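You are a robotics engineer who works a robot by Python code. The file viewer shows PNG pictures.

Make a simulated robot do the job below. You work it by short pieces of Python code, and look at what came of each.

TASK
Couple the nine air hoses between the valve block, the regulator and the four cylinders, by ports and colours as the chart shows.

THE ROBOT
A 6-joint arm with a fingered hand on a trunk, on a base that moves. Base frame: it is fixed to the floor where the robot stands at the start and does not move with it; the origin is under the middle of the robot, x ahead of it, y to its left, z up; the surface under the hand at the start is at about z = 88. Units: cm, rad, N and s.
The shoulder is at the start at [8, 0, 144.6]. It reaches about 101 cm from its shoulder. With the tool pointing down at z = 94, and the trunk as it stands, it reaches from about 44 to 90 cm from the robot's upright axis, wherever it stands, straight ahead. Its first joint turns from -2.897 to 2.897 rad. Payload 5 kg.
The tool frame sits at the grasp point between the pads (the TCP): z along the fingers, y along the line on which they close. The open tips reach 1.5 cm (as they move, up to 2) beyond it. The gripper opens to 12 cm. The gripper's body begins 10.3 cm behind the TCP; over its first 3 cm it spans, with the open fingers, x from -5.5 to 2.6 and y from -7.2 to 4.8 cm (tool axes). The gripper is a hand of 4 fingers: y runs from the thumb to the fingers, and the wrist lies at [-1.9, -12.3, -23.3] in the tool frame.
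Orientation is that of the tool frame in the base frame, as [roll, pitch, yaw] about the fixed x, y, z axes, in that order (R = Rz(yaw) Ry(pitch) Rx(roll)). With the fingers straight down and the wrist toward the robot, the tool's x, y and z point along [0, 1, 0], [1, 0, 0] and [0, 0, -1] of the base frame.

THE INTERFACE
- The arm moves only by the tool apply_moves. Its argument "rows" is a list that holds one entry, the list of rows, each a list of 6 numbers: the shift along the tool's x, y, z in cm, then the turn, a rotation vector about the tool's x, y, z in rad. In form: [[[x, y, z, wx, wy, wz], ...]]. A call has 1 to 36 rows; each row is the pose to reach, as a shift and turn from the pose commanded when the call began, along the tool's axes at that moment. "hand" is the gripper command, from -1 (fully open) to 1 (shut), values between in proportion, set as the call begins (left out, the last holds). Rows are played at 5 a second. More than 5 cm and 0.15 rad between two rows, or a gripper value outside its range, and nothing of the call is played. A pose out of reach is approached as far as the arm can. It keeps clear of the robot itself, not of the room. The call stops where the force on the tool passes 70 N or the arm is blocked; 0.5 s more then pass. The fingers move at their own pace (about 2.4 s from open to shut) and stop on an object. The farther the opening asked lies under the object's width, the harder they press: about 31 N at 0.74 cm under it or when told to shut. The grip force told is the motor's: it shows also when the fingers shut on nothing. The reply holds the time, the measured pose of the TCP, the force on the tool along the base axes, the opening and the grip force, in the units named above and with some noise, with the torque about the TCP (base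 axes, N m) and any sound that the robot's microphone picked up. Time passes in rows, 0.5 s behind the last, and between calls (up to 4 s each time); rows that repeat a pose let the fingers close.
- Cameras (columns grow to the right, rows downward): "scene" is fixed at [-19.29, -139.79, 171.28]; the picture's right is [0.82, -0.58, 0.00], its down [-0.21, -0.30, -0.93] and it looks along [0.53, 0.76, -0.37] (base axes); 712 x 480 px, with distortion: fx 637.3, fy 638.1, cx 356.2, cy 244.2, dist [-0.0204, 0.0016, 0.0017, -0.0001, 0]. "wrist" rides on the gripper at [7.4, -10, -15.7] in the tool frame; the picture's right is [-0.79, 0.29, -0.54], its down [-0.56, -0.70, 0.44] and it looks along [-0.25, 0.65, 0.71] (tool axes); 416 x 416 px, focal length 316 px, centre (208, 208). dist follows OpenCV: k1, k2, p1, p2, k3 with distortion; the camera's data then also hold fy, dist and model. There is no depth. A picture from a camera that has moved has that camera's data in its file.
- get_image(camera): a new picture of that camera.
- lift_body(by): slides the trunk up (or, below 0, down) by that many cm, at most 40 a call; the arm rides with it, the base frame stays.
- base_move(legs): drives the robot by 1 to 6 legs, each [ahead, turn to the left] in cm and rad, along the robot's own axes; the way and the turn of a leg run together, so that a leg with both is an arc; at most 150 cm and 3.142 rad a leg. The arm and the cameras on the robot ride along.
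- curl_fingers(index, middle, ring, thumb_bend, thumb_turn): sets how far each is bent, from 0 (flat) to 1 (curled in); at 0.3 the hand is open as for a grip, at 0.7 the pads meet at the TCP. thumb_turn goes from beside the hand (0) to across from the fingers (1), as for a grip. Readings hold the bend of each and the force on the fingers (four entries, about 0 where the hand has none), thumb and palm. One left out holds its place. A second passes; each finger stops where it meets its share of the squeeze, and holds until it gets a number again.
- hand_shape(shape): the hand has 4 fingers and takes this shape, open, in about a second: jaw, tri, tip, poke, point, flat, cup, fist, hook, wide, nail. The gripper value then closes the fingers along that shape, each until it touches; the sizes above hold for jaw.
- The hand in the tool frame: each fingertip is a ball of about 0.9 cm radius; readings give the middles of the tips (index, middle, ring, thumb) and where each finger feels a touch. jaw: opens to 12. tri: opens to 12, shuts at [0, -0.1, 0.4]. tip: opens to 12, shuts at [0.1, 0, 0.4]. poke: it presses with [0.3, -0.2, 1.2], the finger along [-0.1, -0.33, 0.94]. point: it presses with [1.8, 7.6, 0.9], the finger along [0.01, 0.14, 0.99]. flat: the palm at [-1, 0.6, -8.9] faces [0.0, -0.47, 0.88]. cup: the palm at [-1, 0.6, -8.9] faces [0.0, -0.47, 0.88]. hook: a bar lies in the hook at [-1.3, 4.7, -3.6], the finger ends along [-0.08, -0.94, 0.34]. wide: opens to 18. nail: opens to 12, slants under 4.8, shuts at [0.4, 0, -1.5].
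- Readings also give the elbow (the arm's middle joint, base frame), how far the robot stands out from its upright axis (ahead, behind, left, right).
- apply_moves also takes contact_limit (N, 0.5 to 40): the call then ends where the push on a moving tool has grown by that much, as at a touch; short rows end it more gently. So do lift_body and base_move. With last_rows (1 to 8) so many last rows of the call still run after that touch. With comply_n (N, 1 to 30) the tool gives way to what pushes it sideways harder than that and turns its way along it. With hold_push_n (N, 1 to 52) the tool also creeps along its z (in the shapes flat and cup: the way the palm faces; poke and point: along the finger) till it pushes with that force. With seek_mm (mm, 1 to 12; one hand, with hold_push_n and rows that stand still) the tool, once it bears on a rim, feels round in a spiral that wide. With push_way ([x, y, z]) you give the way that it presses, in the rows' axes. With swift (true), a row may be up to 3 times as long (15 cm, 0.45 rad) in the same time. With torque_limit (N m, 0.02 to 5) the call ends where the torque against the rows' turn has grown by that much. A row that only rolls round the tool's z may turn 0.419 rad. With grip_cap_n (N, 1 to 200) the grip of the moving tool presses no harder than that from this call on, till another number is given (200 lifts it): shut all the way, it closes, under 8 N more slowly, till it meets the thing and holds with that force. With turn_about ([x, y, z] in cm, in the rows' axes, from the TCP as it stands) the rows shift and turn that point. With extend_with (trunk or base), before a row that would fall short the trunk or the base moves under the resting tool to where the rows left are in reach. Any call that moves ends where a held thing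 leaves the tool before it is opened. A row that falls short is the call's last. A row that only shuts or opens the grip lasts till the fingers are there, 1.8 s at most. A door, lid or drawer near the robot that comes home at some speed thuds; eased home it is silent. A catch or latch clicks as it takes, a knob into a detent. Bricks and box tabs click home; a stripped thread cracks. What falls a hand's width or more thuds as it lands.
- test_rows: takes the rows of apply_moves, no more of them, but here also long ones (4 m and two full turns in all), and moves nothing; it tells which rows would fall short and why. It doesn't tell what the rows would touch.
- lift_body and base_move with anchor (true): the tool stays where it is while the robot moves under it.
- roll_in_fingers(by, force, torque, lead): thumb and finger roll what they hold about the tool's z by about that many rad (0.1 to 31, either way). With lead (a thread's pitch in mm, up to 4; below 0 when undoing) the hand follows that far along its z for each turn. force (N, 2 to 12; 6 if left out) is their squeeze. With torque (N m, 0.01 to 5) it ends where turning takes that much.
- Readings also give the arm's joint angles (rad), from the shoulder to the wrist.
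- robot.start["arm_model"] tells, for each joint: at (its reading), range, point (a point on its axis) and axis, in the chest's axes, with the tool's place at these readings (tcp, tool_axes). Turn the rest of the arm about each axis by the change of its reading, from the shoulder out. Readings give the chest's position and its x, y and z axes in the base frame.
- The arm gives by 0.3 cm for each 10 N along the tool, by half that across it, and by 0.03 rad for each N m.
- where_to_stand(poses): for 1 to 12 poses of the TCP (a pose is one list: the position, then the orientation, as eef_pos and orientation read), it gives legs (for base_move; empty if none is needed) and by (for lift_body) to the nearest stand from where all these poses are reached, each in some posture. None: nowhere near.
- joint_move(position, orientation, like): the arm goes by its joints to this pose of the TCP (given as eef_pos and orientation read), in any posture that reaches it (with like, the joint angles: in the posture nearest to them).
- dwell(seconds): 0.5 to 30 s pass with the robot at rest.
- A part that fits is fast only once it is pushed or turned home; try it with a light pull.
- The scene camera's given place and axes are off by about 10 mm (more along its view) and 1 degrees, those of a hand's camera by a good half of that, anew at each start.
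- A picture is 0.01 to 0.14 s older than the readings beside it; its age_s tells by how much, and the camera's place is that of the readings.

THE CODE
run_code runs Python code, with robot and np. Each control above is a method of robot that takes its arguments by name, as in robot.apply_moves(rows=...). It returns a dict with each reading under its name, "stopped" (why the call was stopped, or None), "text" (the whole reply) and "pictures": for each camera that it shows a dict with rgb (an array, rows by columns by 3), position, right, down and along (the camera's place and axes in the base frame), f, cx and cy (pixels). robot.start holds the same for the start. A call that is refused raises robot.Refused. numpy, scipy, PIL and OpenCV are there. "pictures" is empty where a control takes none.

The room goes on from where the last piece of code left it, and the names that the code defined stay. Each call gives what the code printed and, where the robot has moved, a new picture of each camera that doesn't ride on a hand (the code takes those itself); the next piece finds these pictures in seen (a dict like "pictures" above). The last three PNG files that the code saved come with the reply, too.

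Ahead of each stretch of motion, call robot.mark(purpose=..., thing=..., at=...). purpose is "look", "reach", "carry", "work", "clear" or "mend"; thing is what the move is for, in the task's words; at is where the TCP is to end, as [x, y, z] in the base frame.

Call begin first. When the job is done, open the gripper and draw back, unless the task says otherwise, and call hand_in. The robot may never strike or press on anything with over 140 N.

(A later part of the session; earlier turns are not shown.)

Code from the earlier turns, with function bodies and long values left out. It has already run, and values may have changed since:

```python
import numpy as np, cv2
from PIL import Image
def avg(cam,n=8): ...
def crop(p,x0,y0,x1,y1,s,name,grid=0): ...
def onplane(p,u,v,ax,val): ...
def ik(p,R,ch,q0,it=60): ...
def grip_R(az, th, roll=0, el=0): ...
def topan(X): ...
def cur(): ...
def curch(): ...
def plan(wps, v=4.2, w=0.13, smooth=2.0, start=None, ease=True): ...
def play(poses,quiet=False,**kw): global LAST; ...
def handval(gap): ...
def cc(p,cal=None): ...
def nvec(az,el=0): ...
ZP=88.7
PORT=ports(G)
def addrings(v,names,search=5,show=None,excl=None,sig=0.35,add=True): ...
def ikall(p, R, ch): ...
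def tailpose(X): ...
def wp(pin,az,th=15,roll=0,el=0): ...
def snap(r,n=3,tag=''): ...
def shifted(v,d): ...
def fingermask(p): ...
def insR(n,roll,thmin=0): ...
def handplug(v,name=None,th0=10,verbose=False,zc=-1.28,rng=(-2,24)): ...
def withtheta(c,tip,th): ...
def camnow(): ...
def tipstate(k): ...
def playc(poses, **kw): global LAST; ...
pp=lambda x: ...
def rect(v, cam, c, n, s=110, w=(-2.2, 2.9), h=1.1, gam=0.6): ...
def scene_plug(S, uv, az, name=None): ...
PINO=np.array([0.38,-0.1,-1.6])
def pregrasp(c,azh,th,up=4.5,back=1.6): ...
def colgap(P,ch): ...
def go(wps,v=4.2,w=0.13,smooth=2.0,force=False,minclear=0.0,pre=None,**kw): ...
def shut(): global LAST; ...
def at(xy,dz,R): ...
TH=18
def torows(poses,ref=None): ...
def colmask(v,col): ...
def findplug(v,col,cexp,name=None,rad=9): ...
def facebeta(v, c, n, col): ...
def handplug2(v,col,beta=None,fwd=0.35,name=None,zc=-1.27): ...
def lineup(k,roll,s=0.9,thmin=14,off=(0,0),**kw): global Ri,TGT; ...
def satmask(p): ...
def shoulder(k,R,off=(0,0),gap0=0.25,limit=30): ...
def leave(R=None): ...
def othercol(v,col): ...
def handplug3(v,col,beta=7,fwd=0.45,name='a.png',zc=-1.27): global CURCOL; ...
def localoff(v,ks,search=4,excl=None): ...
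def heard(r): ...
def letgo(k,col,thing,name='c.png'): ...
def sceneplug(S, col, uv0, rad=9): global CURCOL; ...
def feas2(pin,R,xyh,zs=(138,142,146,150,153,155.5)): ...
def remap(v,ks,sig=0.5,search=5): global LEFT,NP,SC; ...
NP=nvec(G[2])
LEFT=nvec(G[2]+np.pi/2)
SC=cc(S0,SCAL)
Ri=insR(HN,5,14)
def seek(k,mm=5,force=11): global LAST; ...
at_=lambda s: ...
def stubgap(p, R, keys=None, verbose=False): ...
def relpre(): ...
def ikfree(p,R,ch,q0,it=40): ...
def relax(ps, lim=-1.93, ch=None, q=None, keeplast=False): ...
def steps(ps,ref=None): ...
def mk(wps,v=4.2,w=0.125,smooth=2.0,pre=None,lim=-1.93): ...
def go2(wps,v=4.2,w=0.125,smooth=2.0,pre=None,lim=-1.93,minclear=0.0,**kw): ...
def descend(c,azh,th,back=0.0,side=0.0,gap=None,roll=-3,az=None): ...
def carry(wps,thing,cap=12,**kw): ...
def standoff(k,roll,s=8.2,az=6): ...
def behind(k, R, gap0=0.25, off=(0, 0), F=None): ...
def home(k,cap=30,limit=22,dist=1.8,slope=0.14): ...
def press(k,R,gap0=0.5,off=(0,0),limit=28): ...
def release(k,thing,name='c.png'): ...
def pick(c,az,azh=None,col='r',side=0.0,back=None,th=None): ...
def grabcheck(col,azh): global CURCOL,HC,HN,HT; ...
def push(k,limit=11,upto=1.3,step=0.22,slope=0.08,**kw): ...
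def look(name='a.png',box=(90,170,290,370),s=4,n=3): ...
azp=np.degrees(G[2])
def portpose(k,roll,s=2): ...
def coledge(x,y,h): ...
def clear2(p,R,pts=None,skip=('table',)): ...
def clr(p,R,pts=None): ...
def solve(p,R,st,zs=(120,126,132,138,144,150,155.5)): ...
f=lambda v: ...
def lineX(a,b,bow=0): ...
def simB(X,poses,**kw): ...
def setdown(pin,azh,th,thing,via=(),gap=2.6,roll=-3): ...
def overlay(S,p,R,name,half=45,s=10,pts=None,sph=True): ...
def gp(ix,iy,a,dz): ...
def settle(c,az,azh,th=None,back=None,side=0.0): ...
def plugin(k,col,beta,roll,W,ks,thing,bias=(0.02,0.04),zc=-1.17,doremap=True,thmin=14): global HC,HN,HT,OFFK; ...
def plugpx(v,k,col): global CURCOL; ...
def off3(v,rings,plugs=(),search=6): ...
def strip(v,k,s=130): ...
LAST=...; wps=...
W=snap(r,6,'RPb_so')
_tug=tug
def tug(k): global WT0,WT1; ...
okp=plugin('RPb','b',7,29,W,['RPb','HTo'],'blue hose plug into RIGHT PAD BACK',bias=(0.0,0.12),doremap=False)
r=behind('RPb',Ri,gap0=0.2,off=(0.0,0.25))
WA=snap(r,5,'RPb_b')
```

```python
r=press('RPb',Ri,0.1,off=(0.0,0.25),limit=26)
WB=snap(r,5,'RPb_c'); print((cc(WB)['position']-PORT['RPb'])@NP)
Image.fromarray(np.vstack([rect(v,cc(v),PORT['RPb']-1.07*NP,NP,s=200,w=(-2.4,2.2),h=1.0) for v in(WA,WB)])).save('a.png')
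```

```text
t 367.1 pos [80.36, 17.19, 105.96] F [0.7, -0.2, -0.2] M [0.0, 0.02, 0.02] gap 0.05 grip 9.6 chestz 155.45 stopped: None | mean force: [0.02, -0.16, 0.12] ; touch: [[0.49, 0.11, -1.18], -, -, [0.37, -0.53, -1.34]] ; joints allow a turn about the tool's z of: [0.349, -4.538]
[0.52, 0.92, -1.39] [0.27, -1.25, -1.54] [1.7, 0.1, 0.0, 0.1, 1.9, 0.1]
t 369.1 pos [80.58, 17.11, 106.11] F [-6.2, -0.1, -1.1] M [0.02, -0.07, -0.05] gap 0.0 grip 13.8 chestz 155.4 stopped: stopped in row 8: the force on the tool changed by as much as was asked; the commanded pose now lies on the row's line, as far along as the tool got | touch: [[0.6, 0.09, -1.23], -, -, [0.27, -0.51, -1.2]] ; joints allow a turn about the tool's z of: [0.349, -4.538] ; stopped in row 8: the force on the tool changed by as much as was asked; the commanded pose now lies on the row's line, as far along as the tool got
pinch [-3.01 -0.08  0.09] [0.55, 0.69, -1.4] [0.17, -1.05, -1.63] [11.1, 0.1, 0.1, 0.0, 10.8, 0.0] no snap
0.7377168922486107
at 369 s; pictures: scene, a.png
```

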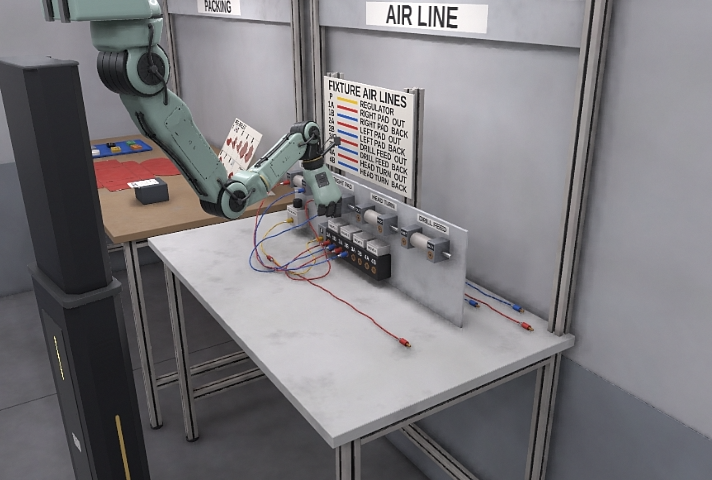

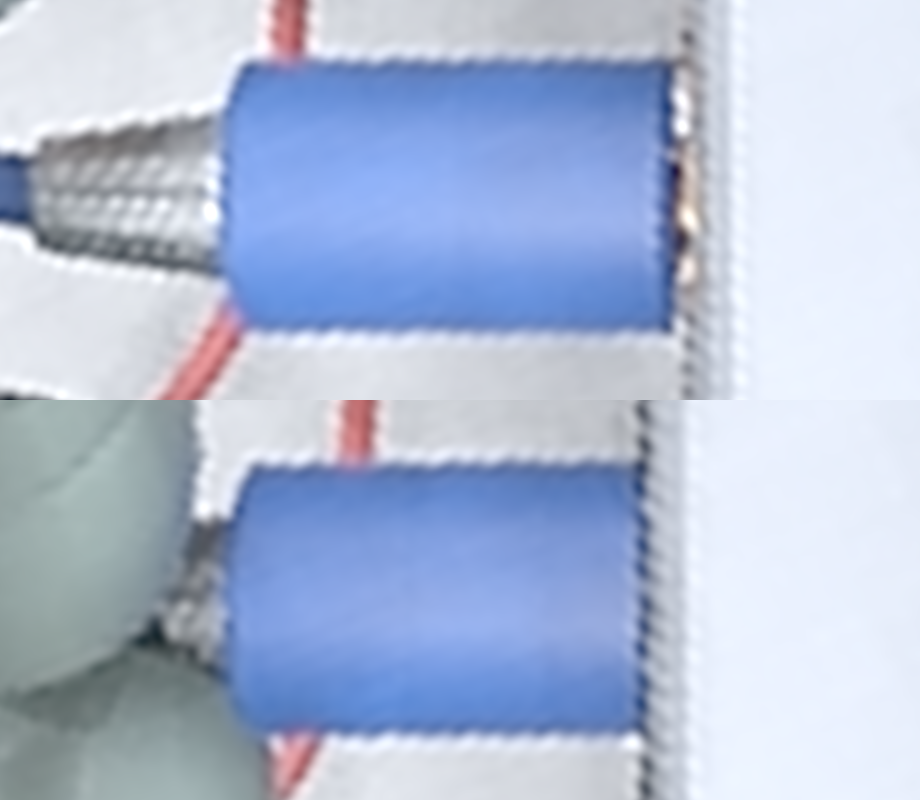

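```python
Wd=release('RPb','blue hose at RIGHT PAD BACK',name='a.png')
st=tuple(LAST['robot x, y, heading'])
for k in('LPb','LPo'):
  for roll in (30,38,45):
    print(k,roll,[(lambda f:f[0] if f else None)(feas2(PORT[k]-s*NP,grip_R(azp,th,roll),st,zs=(155.4,))) for th in(18,24) for s in(2.2,3.6,6)])
Image.fromarray(np.vstack([rect(v,cc(v),PORT['RPb']-1.07*NP,NP,s=200,w=(-2.4,2.2),h=1.0) for v in(WA,Wd)])).save('b.png')
```

```text
lean max 0.06 last 0.06
t 370.8 pos [78.55, 15.95, 108.48] F [0.4, 0.0, 0.0] M [-0.01, -0.02, -0.01] gap 2.82 grip 0.1 chestz 155.39 stopped: None | joints allow a turn about the tool's z of: [0.175, -4.189]
LPb 30 [0.34, 0.31, 0.26, 0.38, 0.35, 0.3]
LPb 38 [0.38, 0.35, 0.31, 0.42, 0.4, 0.35]
LPb 45 [0.43, 0.41, 0.37, 0.48, 0.45, 0.41]
LPo 30 [None, None, 0.17, None, 0.03, 0.24]
LPo 38 [0.14, 0.25, 0.4, 0.22, 0.31, 0.32]
LPo 45 [0.33, 0.41, 0.43, 0.35, 0.35, 0.33]
at 371 s; pictures: scene, a.png, b.png
```

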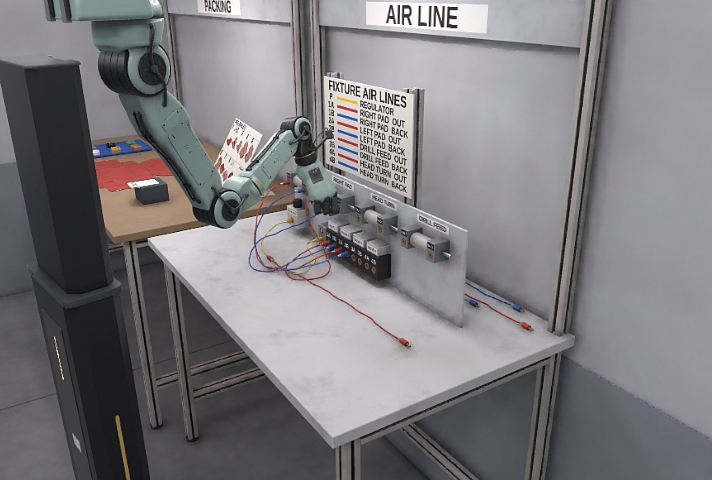

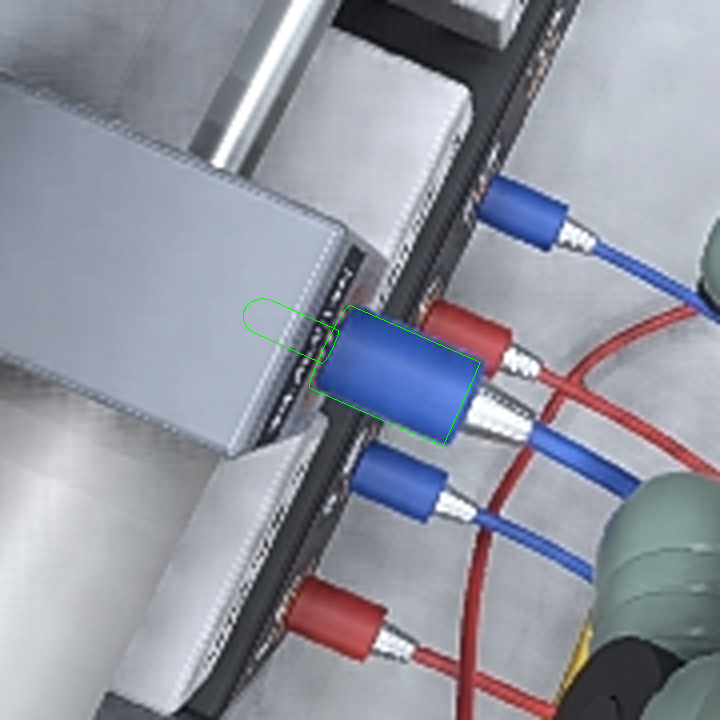

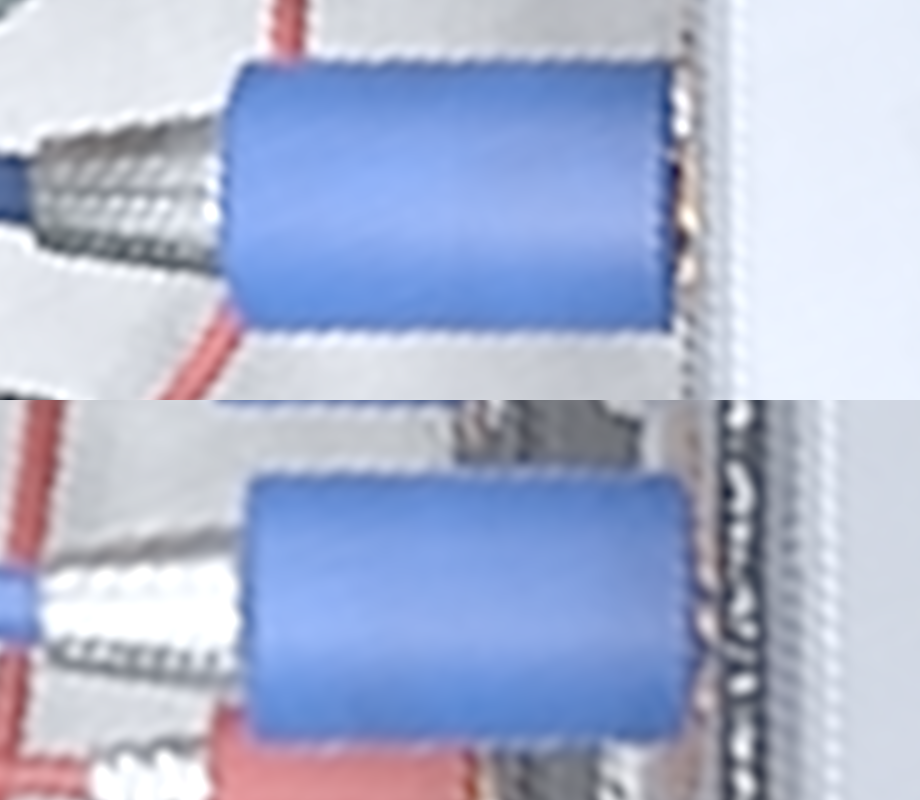

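```python
Rr=grip_R(azp,18,42); pin=np.array([0.42,-0.3,-1.35]); ax=PORT['LPo']+0.08*LEFT+[0,0,0.15]; tg=ax-3.4*NP-Rr@pin
robot.mark(purpose="mend",thing="red hose plug in LEFT PAD OUT, gap of 2 mm",at=list(tg))
r=go2([wp([77,24,115],0,18,34),(tg-1.0*NP-5.5*Rr[:,2]+[0,0,2.5],Rr),(tg-2.5*Rr[:,2],Rr),(tg,Rr)],v=3.8,hand=handval(2.4))
WA=snap(r,5,'LPo_b'); tp,tR=camnow(); print('pinch',topan(tp+tR@pin)[0]-topan(ax)[0],(cc(WA)['position']-PORT['LPo'])@NP)
Image.fromarray(rect(WA,cc(WA),PORT['LPo']-1.07*NP,NP,s=150,w=(-3.6,2.2),h=2.4)).save('a.png')
```

```text
lean max 0.1 last 0.0
check n=13 ikerr=0.000 jointmargin=(np.float64(0.08), 5, 1) maxstep=0.18 clear=(2.8, 'thumb1', 'LPo', 12) q=[-0.62  0.87  0.    0.76 -0.13 -1.41  2.56]
stub (1.5, 'LPo', 'hose', 'ringd')
t 374.0 pos [81.72, 51.15, 106.31] F [0.1, 0.0, 0.2] M [-0.01, 0.01, 0.02] gap 2.44 grip 0.0 chestz 155.39 stopped: None | joints allow a turn about the tool's z of: [0.524, -1.92]
pinch [-3.55 -0.18  0.19] -1.105545490387252
at 374 s; pictures: scene, a.png
```

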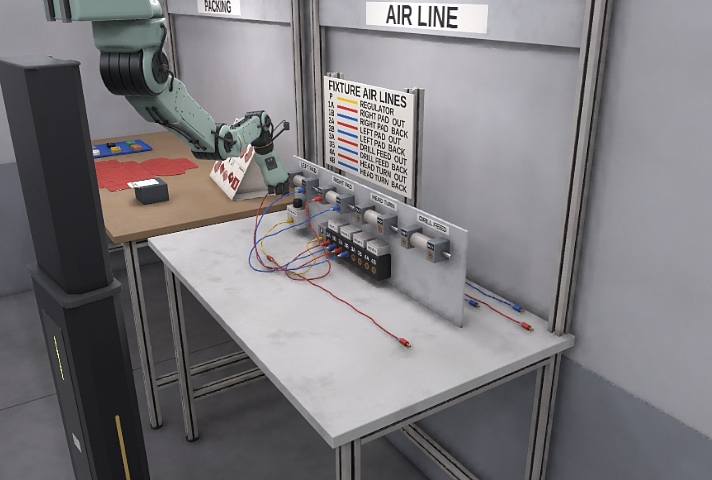

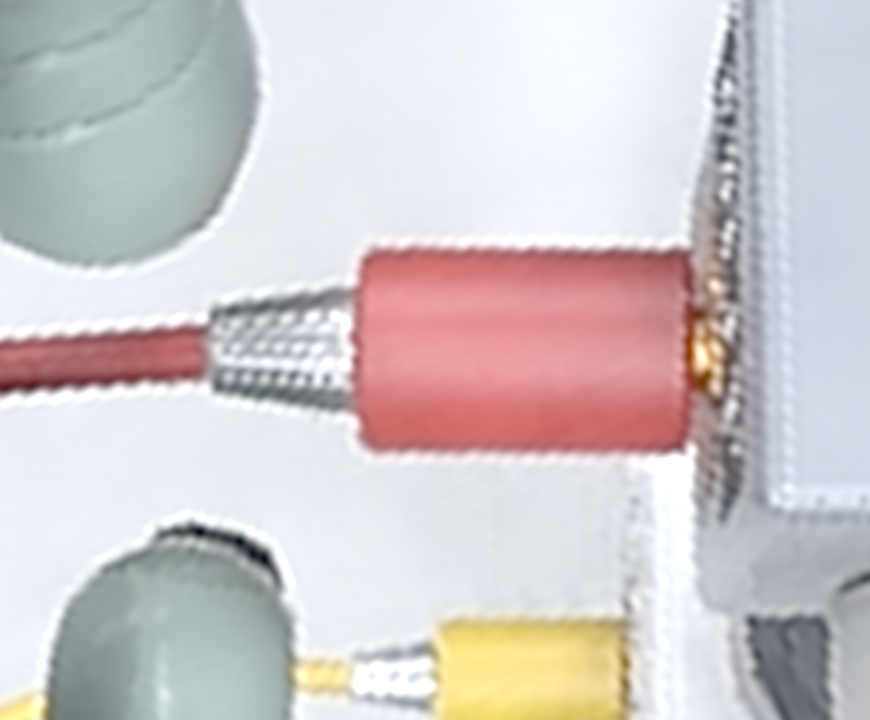

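```python
r=press('LPo',Rr,0.1,off=(0.08,0.15),limit=28)
WB=snap(r,5,'LPo_c'); print((cc(WB)['position']-PORT['LPo'])@NP)
Image.fromarray(np.vstack([rect(v,cc(v),PORT['LPo']-1.07*NP,NP,s=200,w=(-2.4,2.2),h=1.0) for v in(WA,WB)])).save('a.png')
```

```text
t 375.3 pos [82.02, 51.3, 106.17] F [-1.0, -0.6, 0.2] M [0.0, 0.02, 0.01] gap 0.14 grip 9.8 chestz 155.39 stopped: None | mean force: [-0.2, -0.33, 0.06] ; touch: [[0.65, 0.08, -1.29], -, -, [0.39, -0.45, -1.31]] ; joints allow a turn about the tool's z of: [0.349, -1.92]
[0.5, 0.94, -1.41] [0.31, -1.25, -1.56] [1.6, 0.0, 0.0, 0.0, 1.7, 0.0]
t 377.2 pos [82.08, 51.29, 105.66] F [-8.7, -2.6, 1.1] M [0.03, -0.03, -0.11] gap 0.11 grip 13.8 chestz 155.41 stopped: stopped in row 7: the force on the tool changed by as much as was asked; the commanded pose now lies on the row's line, as far along as the tool got | touch: [[1.19, -0.03, -1.19], -, -, [0.57, -0.66, -1.45]] ; joints allow a turn about the tool's z of: [0.175, -1.92] ; stopped in row 7: the force on the tool changed by as much as was asked; the commanded pose now lies on the row's line, as far along as the tool got
pinch [-3.23 -0.03 -0.34] [1.01, 0.58, -1.41] [0.35, -1.27, -1.7] [18.6, 0.0, 0.0, 0.0, 12.3, 0.0] no snap
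-0.5407097707948818
at 377 s; pictures: scene, a.png
```

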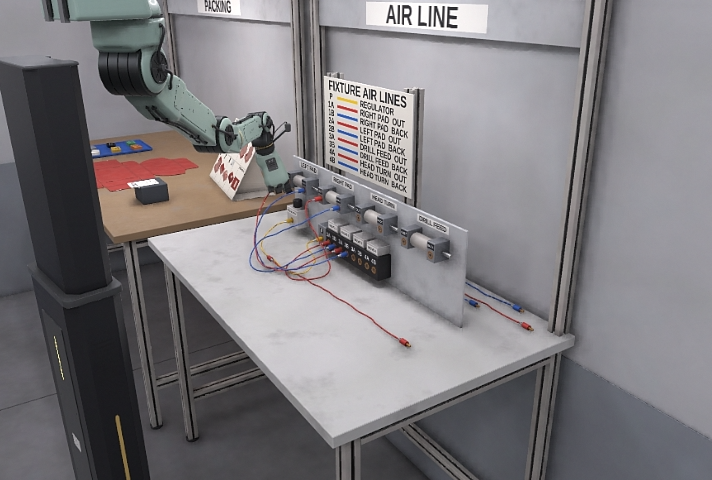

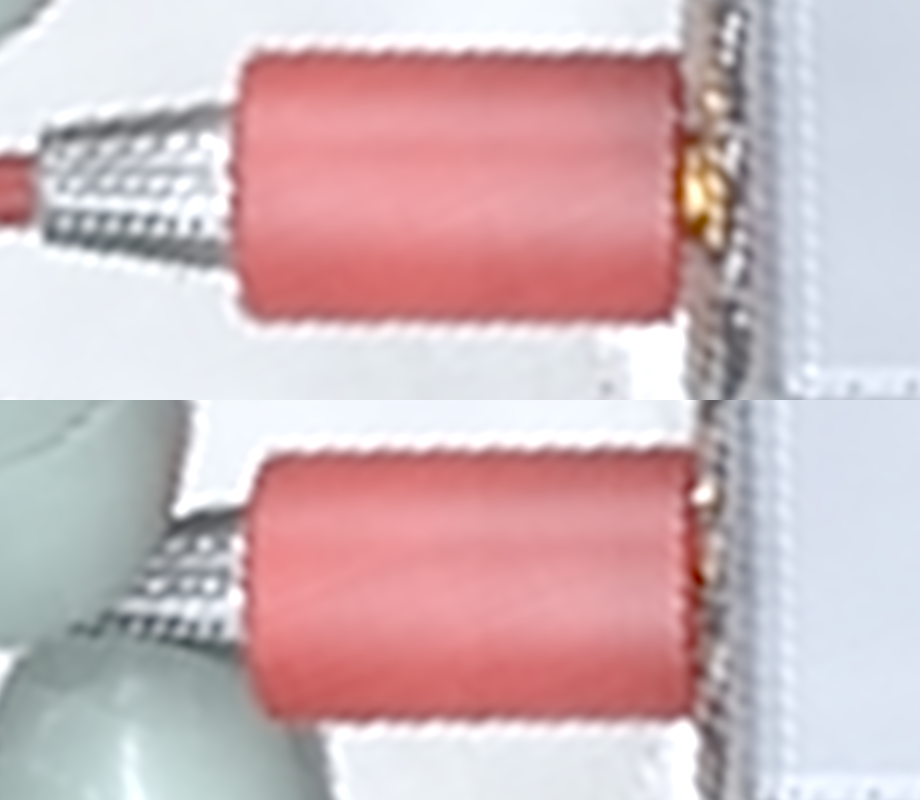

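```python
p,R=cur(); pre=[(p-0.3*NP+[0,0,0.2],R),(p-0.4*NP+[0,0,0.25],R),(p-0.5*NP-0.6*R[:,2]+[0,0,0.25],R),(p-0.6*NP-1.8*R[:,2]+[0,0,0.4],R),(p-0.7*NP-3.2*R[:,2]+[0,0,0.8],R)]
robot.mark(purpose="clear",thing="red hose at LEFT PAD OUT",at=list(pre[-1][0])); r=play(relax(pre),hand=handval(2.6))
WC=snap(r,5,'LPo_d'); print((cc(WC)['position']-PORT['LPo'])@NP)
Image.fromarray(np.vstack([rect(v,cc(v),PORT['LPo']-1.07*NP,NP,s=200,w=(-2.4,2.2),h=1.0) for v in(WA,WC)]+[rect(WC,cc(WC),PORT['LPb']-1.07*NP,NP,s=200,w=(-2.4,2.2),h=1.0)])).save('a.png')
S=avg('scene',6); crop(S,230,170,470,370,5,'b.png',20)
```

```text
lean max 0.0 last 0.0
t 378.7 pos [80.54, 49.36, 108.64] F [0.6, -0.3, -0.1] M [0.04, -0.03, -0.02] gap 2.73 grip 0.1 chestz 155.24 stopped: None | joints allow a turn about the tool's z of: [0.698, -1.92]
-1.9281688590565438
at 379 s; pictures: scene, a.png, b.png
```

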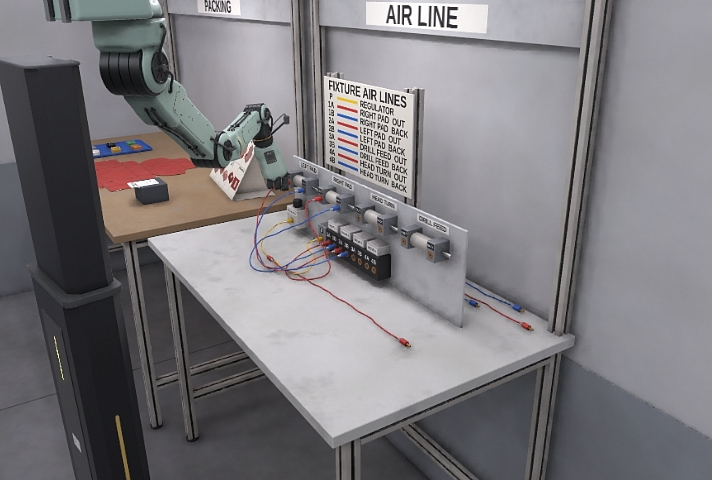

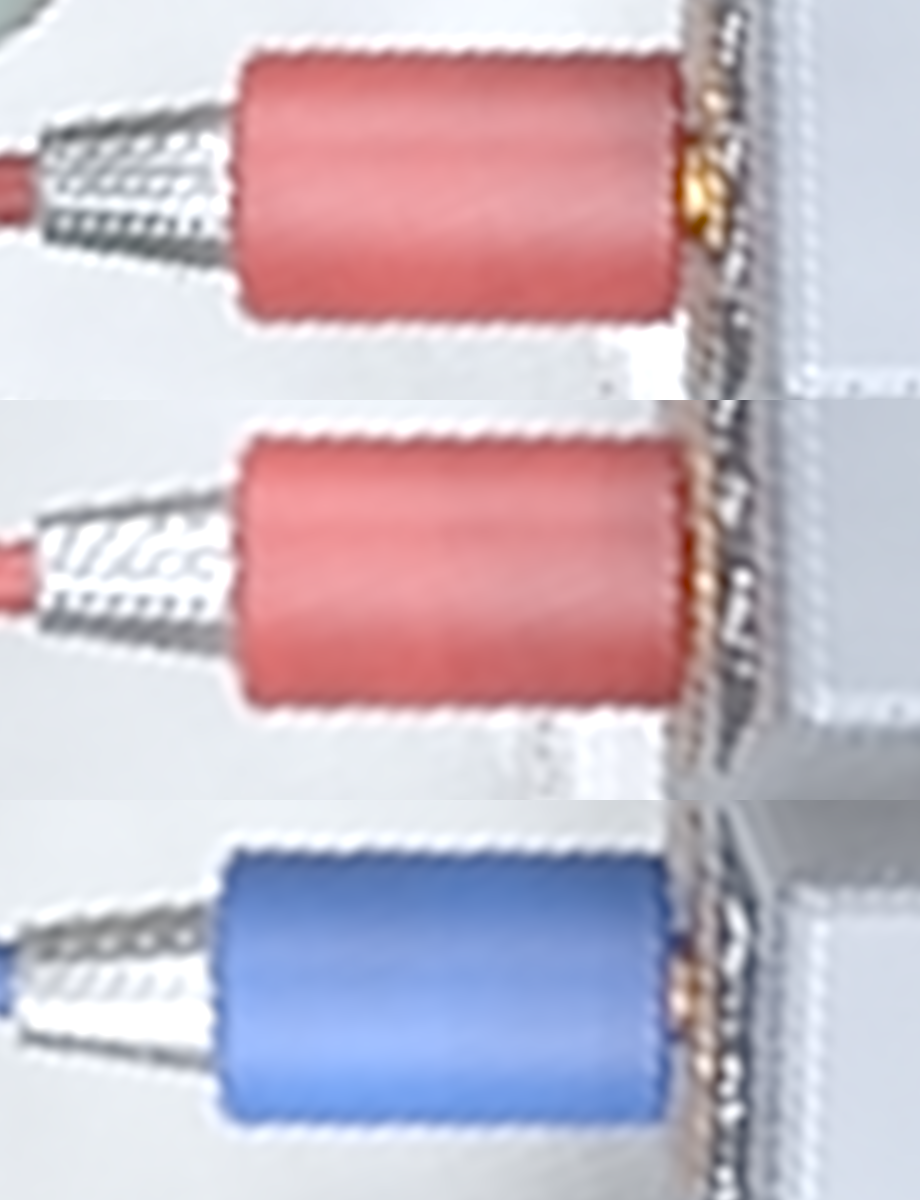

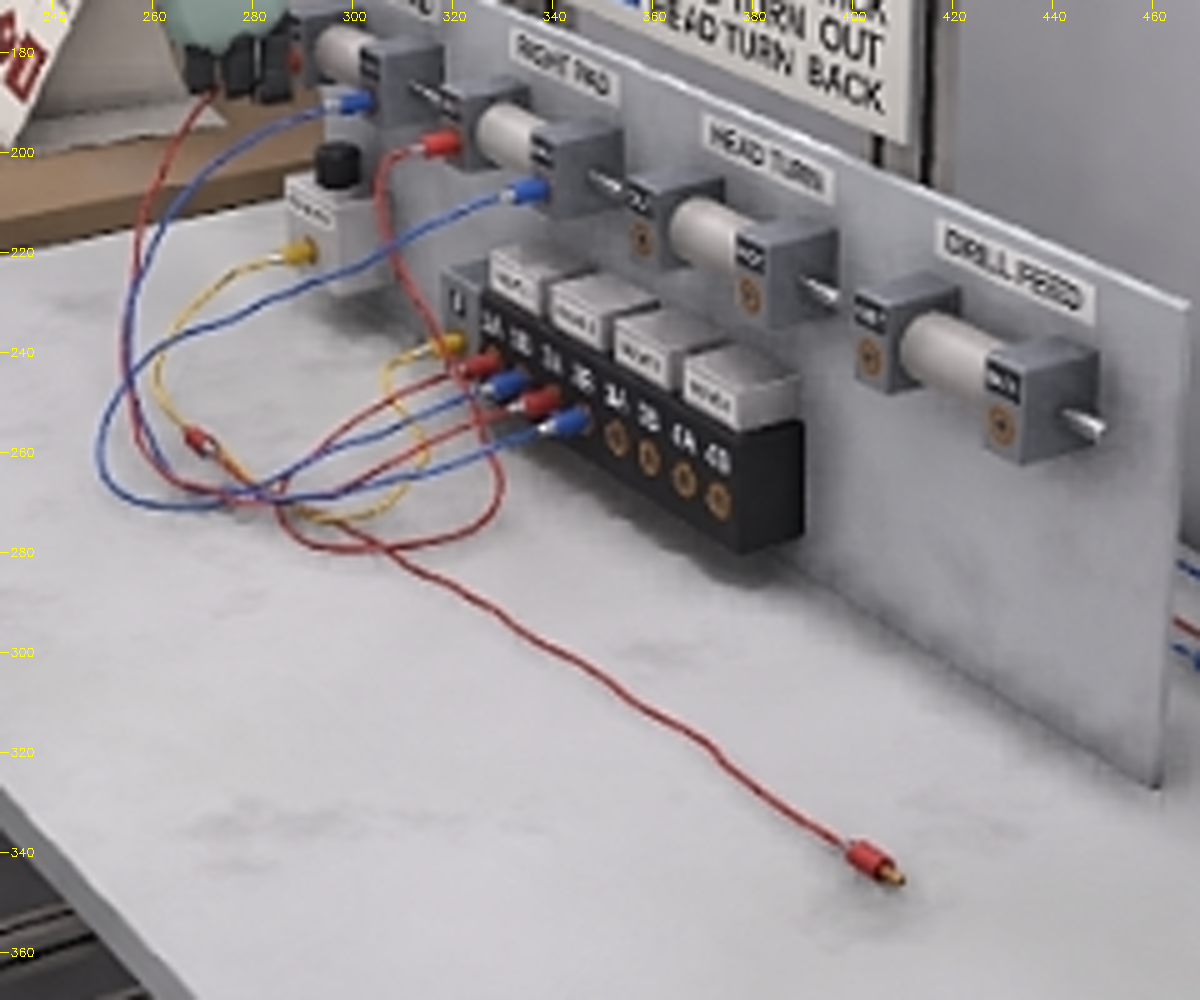

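```python
c1,az1=sceneplug(S,'r',(404,342))
pg=pregrasp(c1,88,0,4.5,0.0)
robot.mark(purpose="reach",thing="long red hose, right plug",at=[c1[0],c1[1],87.5])
r=go2([wp([73,40,114],12,18,32),wp([68,5,109],45,12,12),wp([68,-27,100],78,3,-3),pg],hand=handval(2.6))
W=snap(r,3,'r3b'); CURCOL='r'; c,az=findplug(W,'r',c1,'b.png'); print(c,az)
if np.linalg.norm(c[:2]-c1[:2])<1.2 and abs(az-az1)<10:
    r=descend(c,az+180,0,back=-0.15); r=shut(); W=look('a.png',(130,170,330,370),3)
```

```text
scene plug [ 68.98 -34.  ] az -91 cost 3.2
lean max 0.06 last 0.0
check n=24 ikerr=0.000 jointmargin=(np.float64(0.08), 5, 3) maxstep=0.20 clear=(4.5, 'thumb1', 'table', 23) q=[ 0.95  0.29  0.    1.31  0.53 -1.13 -0.91]
stub (1.8, 'LPb', 'hose', 'indexP')
t 384.0 pos [68.95, -34.4, 92.0] F [-0.9, 0.3, -0.1] M [-0.01, -0.01, -0.02] gap 2.73 grip 0.2 chestz 155.24 stopped: None | joints allow a turn about the tool's z of: [2.618, -1.047]
plug [ 69.08 -33.8   88.77] az -91.0 err 0.09
[ 69.08 -33.8   88.77] -90.9627519752574
lean max 0.0 last 0.0
check n=10 ikerr=0.000 jointmargin=(np.float64(0.89), 5, 0) maxstep=0.04 clear=(-0.5, 'thumb1', 'table', 9) q=[ 0.94  0.32  0.    1.12  0.59 -1.   -1.02]
t 386.9 pos [69.48, -33.85, 87.55] F [0.2, -0.3, 1.6] M [-0.03, 0.04, -0.02] gap 2.77 grip 0.0 chestz 155.24 stopped: stopped in row 9: the force on the tool changed by as much as was asked; the commanded pose now lies on the row's line, as far along as the tool got | touch: [-, -, -, [0.31, -2.43, -0.68]] ; joints allow a turn about the tool's z of: [2.443, -0.873] ; stopped in row 9: the force on the tool changed by as much as was asked; the commanded pose now lies on the row's line, as far along as the tool got
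tips [ 71.49 -33.53  89.14] [ 66.99 -33.59  89.1 ] want [ 69.08 -33.65  88.98]
t 389.7 pos [69.32, -33.72, 87.42] F [-0.1, -0.1, 4.5] M [-0.02, 0.03, -0.02] gap 0.81 grip 4.9 chestz 155.24 stopped: None | mean force: [0.36, 0.47, 4.18] ; touch: [[0.74, 0.45, -1.19], -, -, [0.22, -1.16, -1.28]] ; joints allow a turn about the tool's z of: [2.443, -0.873]
[[0.6, 1.18, -1.53], [-1.12, -0.38, -6.75], [-3.22, -0.65, -7.57], [0.33, -1.65, -1.72]] [6.7, 0.0, 0.0, 0.0, 6.1, 0.1]
at 390 s; pictures: scene, b.png, a.png
```

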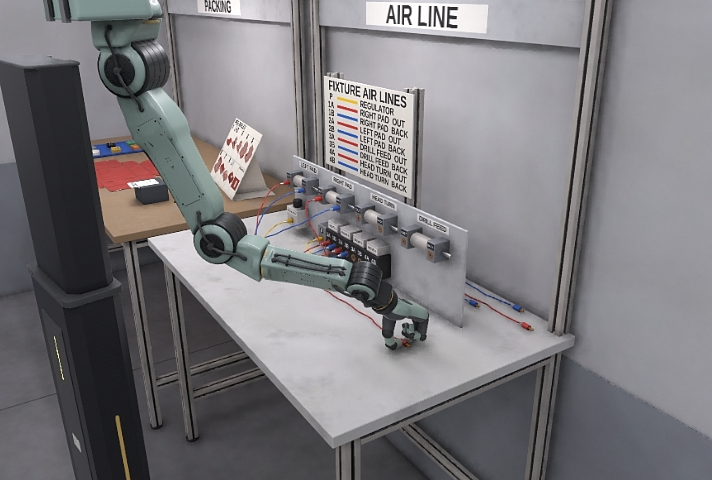

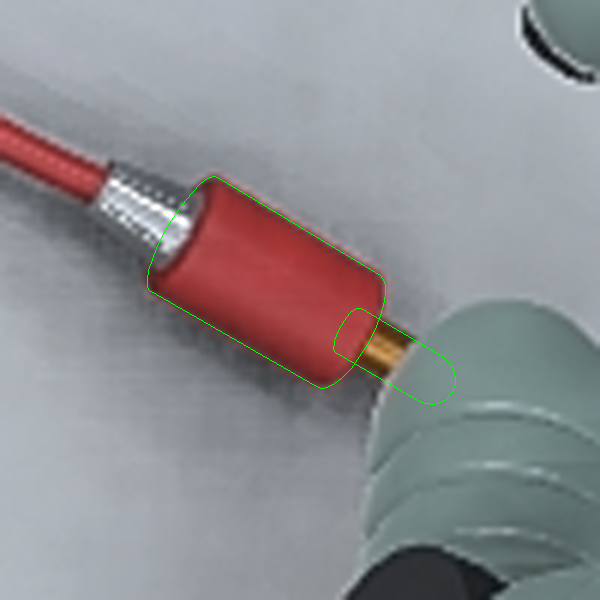

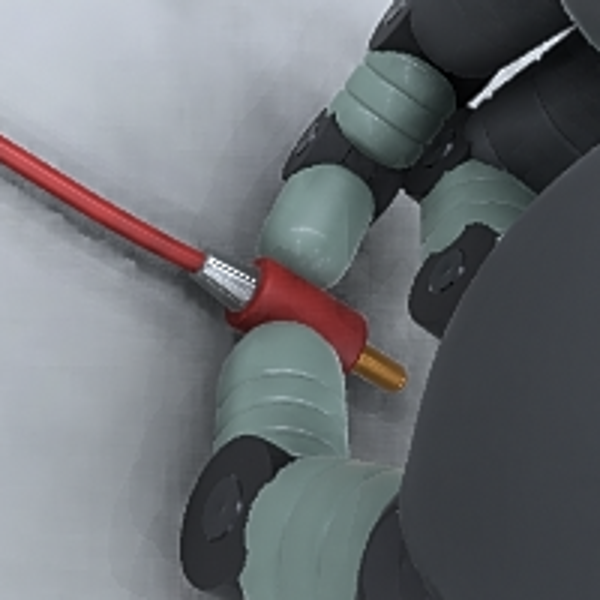

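```python
r=carry([wp([63,-50,98],82,0,-3),wp([47,-61,104],66,0,-3)],'long red hose, pull it out from under the others',v=3.2)
S=avg('scene',5); crop(S,220,180,480,420,4,'a.png',20)
```

```text
lean max 0.0 last 0.0
check n=16 ikerr=0.000 jointmargin=(np.float64(0.68), 5, 14) maxstep=0.06 clear=(0.6, 'thumb1', 'table', 0) q=[ 1.48  0.59  0.    1.15  0.57 -1.33 -0.97]
stub (42.1, '2B', 'hose', 'cam')
t 393.4 pos [47.32, -61.75, 102.55] F [0.4, 0.6, -0.4] M [-0.03, -0.02, 0.01] gap 0.57 grip 11.8 chestz 155.24 stopped: None | touch: [[0.64, 0.41, -1.29], -, -, [0.36, -0.93, -1.35]] ; joints allow a turn about the tool's z of: [2.618, -0.698]
at 394 s; pictures: scene, a.png
```

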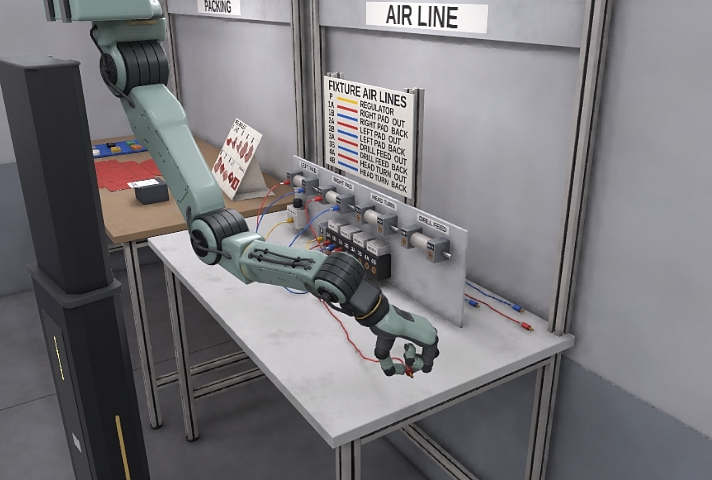

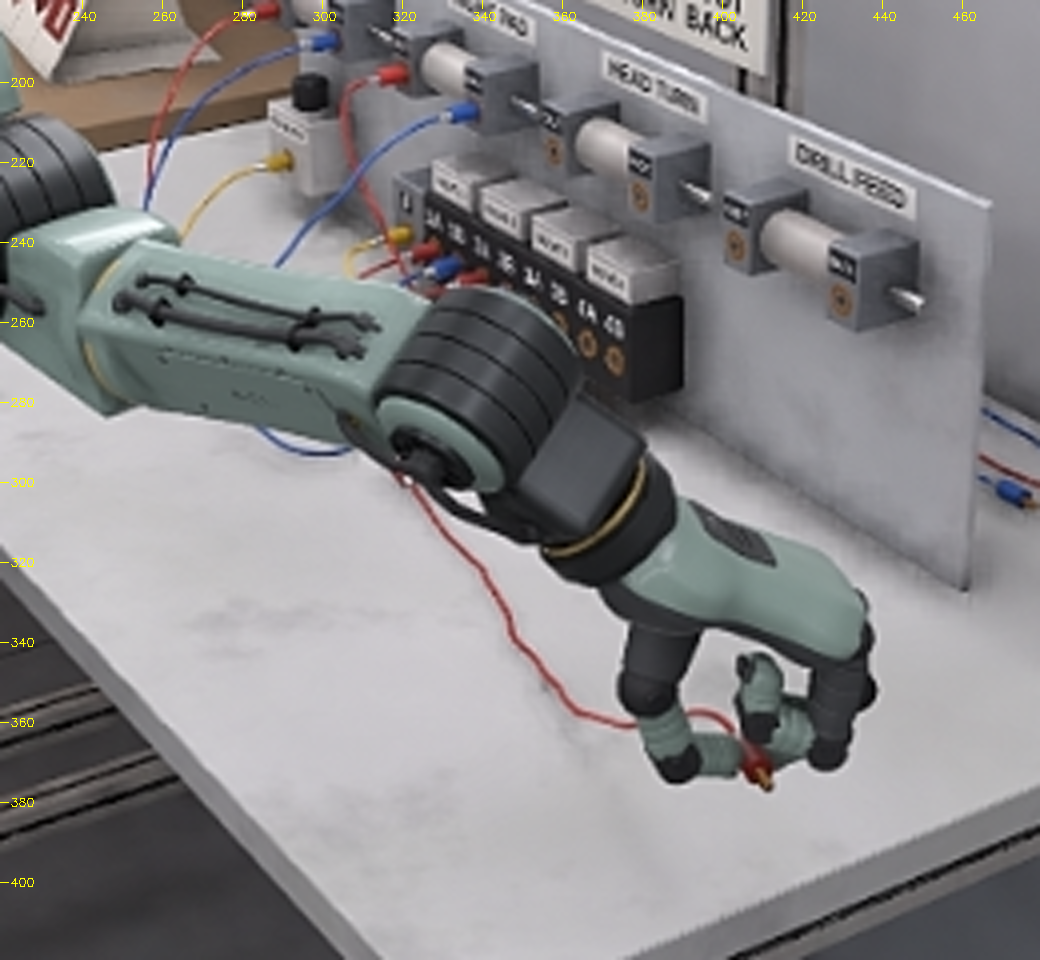

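```python
r=setdown([44,-48],60,0,'long red hose',via=[wp([44.5,-52,96],60,0,-3)])
S=avg('scene',6); crop(S,230,200,450,430,4,'a.png',20)
```

```text
lean max 0.0 last 0.0
check n=6 ikerr=0.000 jointmargin=(np.float64(0.69), 5, 0) maxstep=0.11 clear=(1.0, 'thumb1', 'table', 5) q=[ 1.48  0.18  0.    1.36  0.57 -1.1  -0.99]
stub (59.6, '2B', 'hose', 'cam')
t 395.5 pos [44.18, -48.24, 88.16] F [-0.2, -0.9, 0.4] M [-0.01, -0.03, -0.04] gap 0.57 grip 11.9 chestz 155.24 stopped: None | touch: [[0.63, 0.44, -1.34], -, -, [0.46, -0.95, -1.37]] ; joints allow a turn about the tool's z of: [2.967, -1.396]
t 397.0 pos [43.89, -48.55, 87.48] F [-1.0, 0.0, 1.7] M [0.0, 0.02, 0.0] gap 0.62 grip 12.1 chestz 155.24 stopped: stopped in row 4: the force on the tool changed by as much as was asked; the commanded pose now lies on the row's line, as far along as the tool got | touch: [[0.6, 0.38, -1.3], -, -, [0.41, -0.95, -1.39]] ; joints allow a turn about the tool's z of: [2.967, -1.222] ; stopped in row 4: the force on the tool changed by as much as was asked; the commanded pose now lies on the row's line, as far along as the tool got
lean max 0.0 last 0.0
t 399.6 pos [43.8, -48.76, 91.47] F [1.0, 0.6, -0.4] M [0.0, 0.0, -0.02] gap 2.77 grip 0.1 chestz 155.24 stopped: None | joints allow a turn about the tool's z of: [3.316, -1.571]
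at 400 s; pictures: scene, a.png
```

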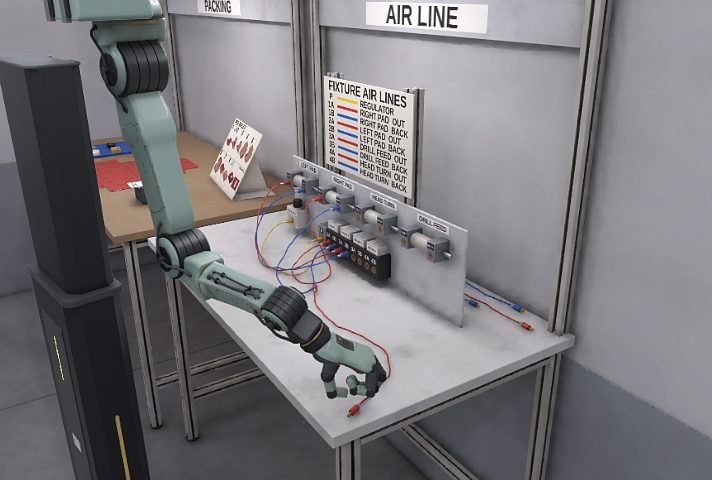

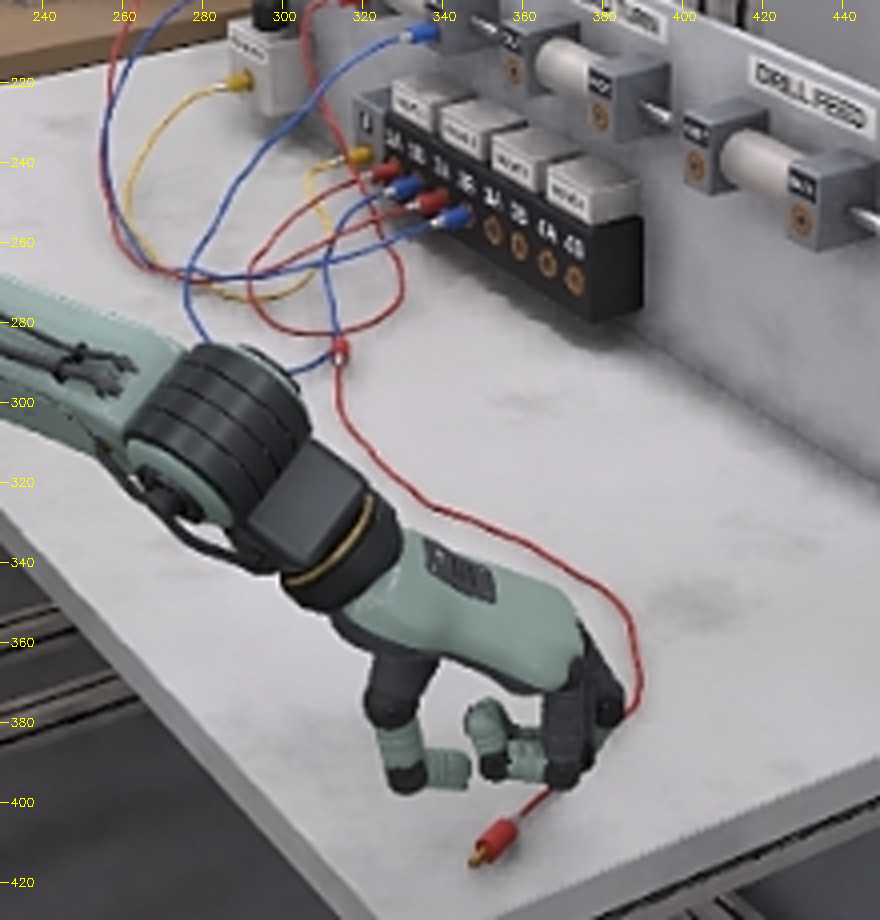

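```python
c1=onplane(SC,314.8,287.8,2,ZP); print(c1)
pg=pregrasp(c1,60,TH,4.5,1.5)
robot.mark(purpose="reach",thing="long red hose, far plug",at=[c1[0],c1[1],87.5])
r=go2([wp([50,-34,98],60,8,-3),wp([61,-5,98],60,16,-3),pg],hand=handval(2.6))
W=snap(r,4,'r3a'); Image.fromarray(np.clip(W['rgb'],0,255).astype(np.uint8)).resize((1040,1040),Image.BICUBIC).save('a.png'); CURCOL='r'; c,az=findplug(W,'r',c1,'b.png'); print(c,az)
```

```text
[67.41  5.18 88.77]
lean max 0.0 last 0.0
check n=16 ikerr=0.000 jointmargin=(np.float64(0.48), 3, 10) maxstep=0.16 clear=(4.2, 'thumb1', 'table', 15) q=[ 0.08 -0.25  0.    1.87 -0.17 -0.88  0.71]
would fall short: row 11, 12, 13, 14, 15, 16 (row 11: the arm would meet the robot's body; short by 2.8 cm and 0.017 rad; another posture of the arm reaches the last pose; with extend_with the robot looks for a place from which the rows are in reach)
fingertips at the last pose, as now bent (base frame): [[68.1, 1.8, 93.5], [64.3, 0.9, 96.9], [62.7, -1.0, 97.2], [64.0, 4.0, 93.5]]
stub (11.7, '2B', 'hose', 'indexD')
Traceback (most recent call last):
  File "code164", line 4, in <module>
    r=go2([wp([50,-34,98],60,8,-3),wp([61,-5,98],60,16,-3),pg],hand=handval(2.6))
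  File "code101", line 37, in go2
    if not ok or worst[0]<minclear: raise RuntimeError('plan refused')
                                    ^^^^^^^^^^^^^^^^^^^^^^^^^^^^^^^^^^
RuntimeError: plan refused
at 400 s; pictures: scene
```

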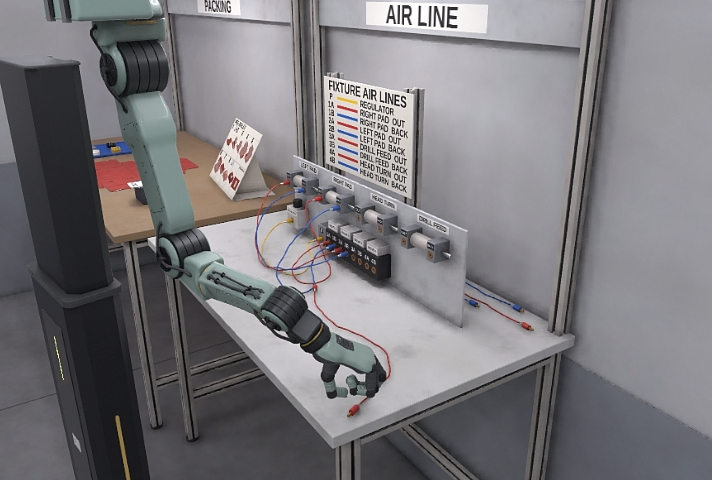

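```python
st=tuple(LAST['robot x, y, heading']); ch=curch()
for a in (45,55,65):
  for th in (18,12):
    o=[]
    for dz in (0,4.5):
        R=grip_R(a,th,-3); p=np.r_[c1[:2],89+dz]-0.48*nvec(np.radians(a))-R@PINO
        s=[x for x in ikall(p,R,ch) if x[1][5]<0][0]; o.append(round(colgap(s[2],ch),1))
    print(a,th,o)
ps=plan([wp([50,-34,98],60,8,-3),wp([61,-5,98],60,16,-3),pg]); q=np.array(LAST['joint angles']); o=[]
for p,R in ps: q,e,P=ik(p,R,ch,q); o.append(round(colgap(P,ch),1))
print(o)
```

```text
45 18 [10.4, 9.9]
45 12 [12.1, 11.7]
55 18 [9.6, 9.1]
55 12 [11.0, 10.5]
65 18 [9.6, 9.1]
65 12 [10.5, 10.1]
[14.3, 14.3, 14.2, 14.1, 13.9, 13.2, 12.0, 10.6, 9.0, 7.4, 6.0, 5.1, 5.0, 5.8, 6.9, 7.5]
at 400 s; pictures: none, as the robot has not moved
```

```python
pg=pregrasp(c1,58,15,4.5,0.6)
robot.mark(purpose="reach",thing="long red hose, far plug",at=[c1[0],c1[1],87.5])
r=go2([wp([53,-36,98],60,5,-3),wp([66,-9,98],58,12,-3),pg],hand=handval(2.6))
W=snap(r,4,'r3a'); Image.fromarray(np.clip(W['rgb'],0,255).astype(np.uint8)).resize((1040,1040),Image.BICUBIC).save('a.png'); CURCOL='r'; c,az=findplug(W,'r',c1,'b.png'); print(c,az)
```

```text
lean max 0.0 last 0.0
check n=16 ikerr=0.000 jointmargin=(np.float64(0.58), 3, 9) maxstep=0.15 clear=(4.3, 'thumb1', 'table', 15) q=[-0.   -0.22  0.    1.86 -0.3  -0.95  0.84]
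stub (10.8, '2B', 'hose', 'indexD')
t 403.2 pos [66.81, 3.95, 92.02] F [0.3, 1.1, 0.0] M [0.01, 0.05, 0.01] gap 2.76 grip 0.1 chestz 155.24 stopped: None | joints allow a turn about the tool's z of: [1.745, -2.967]
plug [67.7   5.55 88.77] az 56.7 err 0.072
[67.7   5.55 88.77] 56.712272058638895
at 403 s; pictures: scene, a.png, b.png
```

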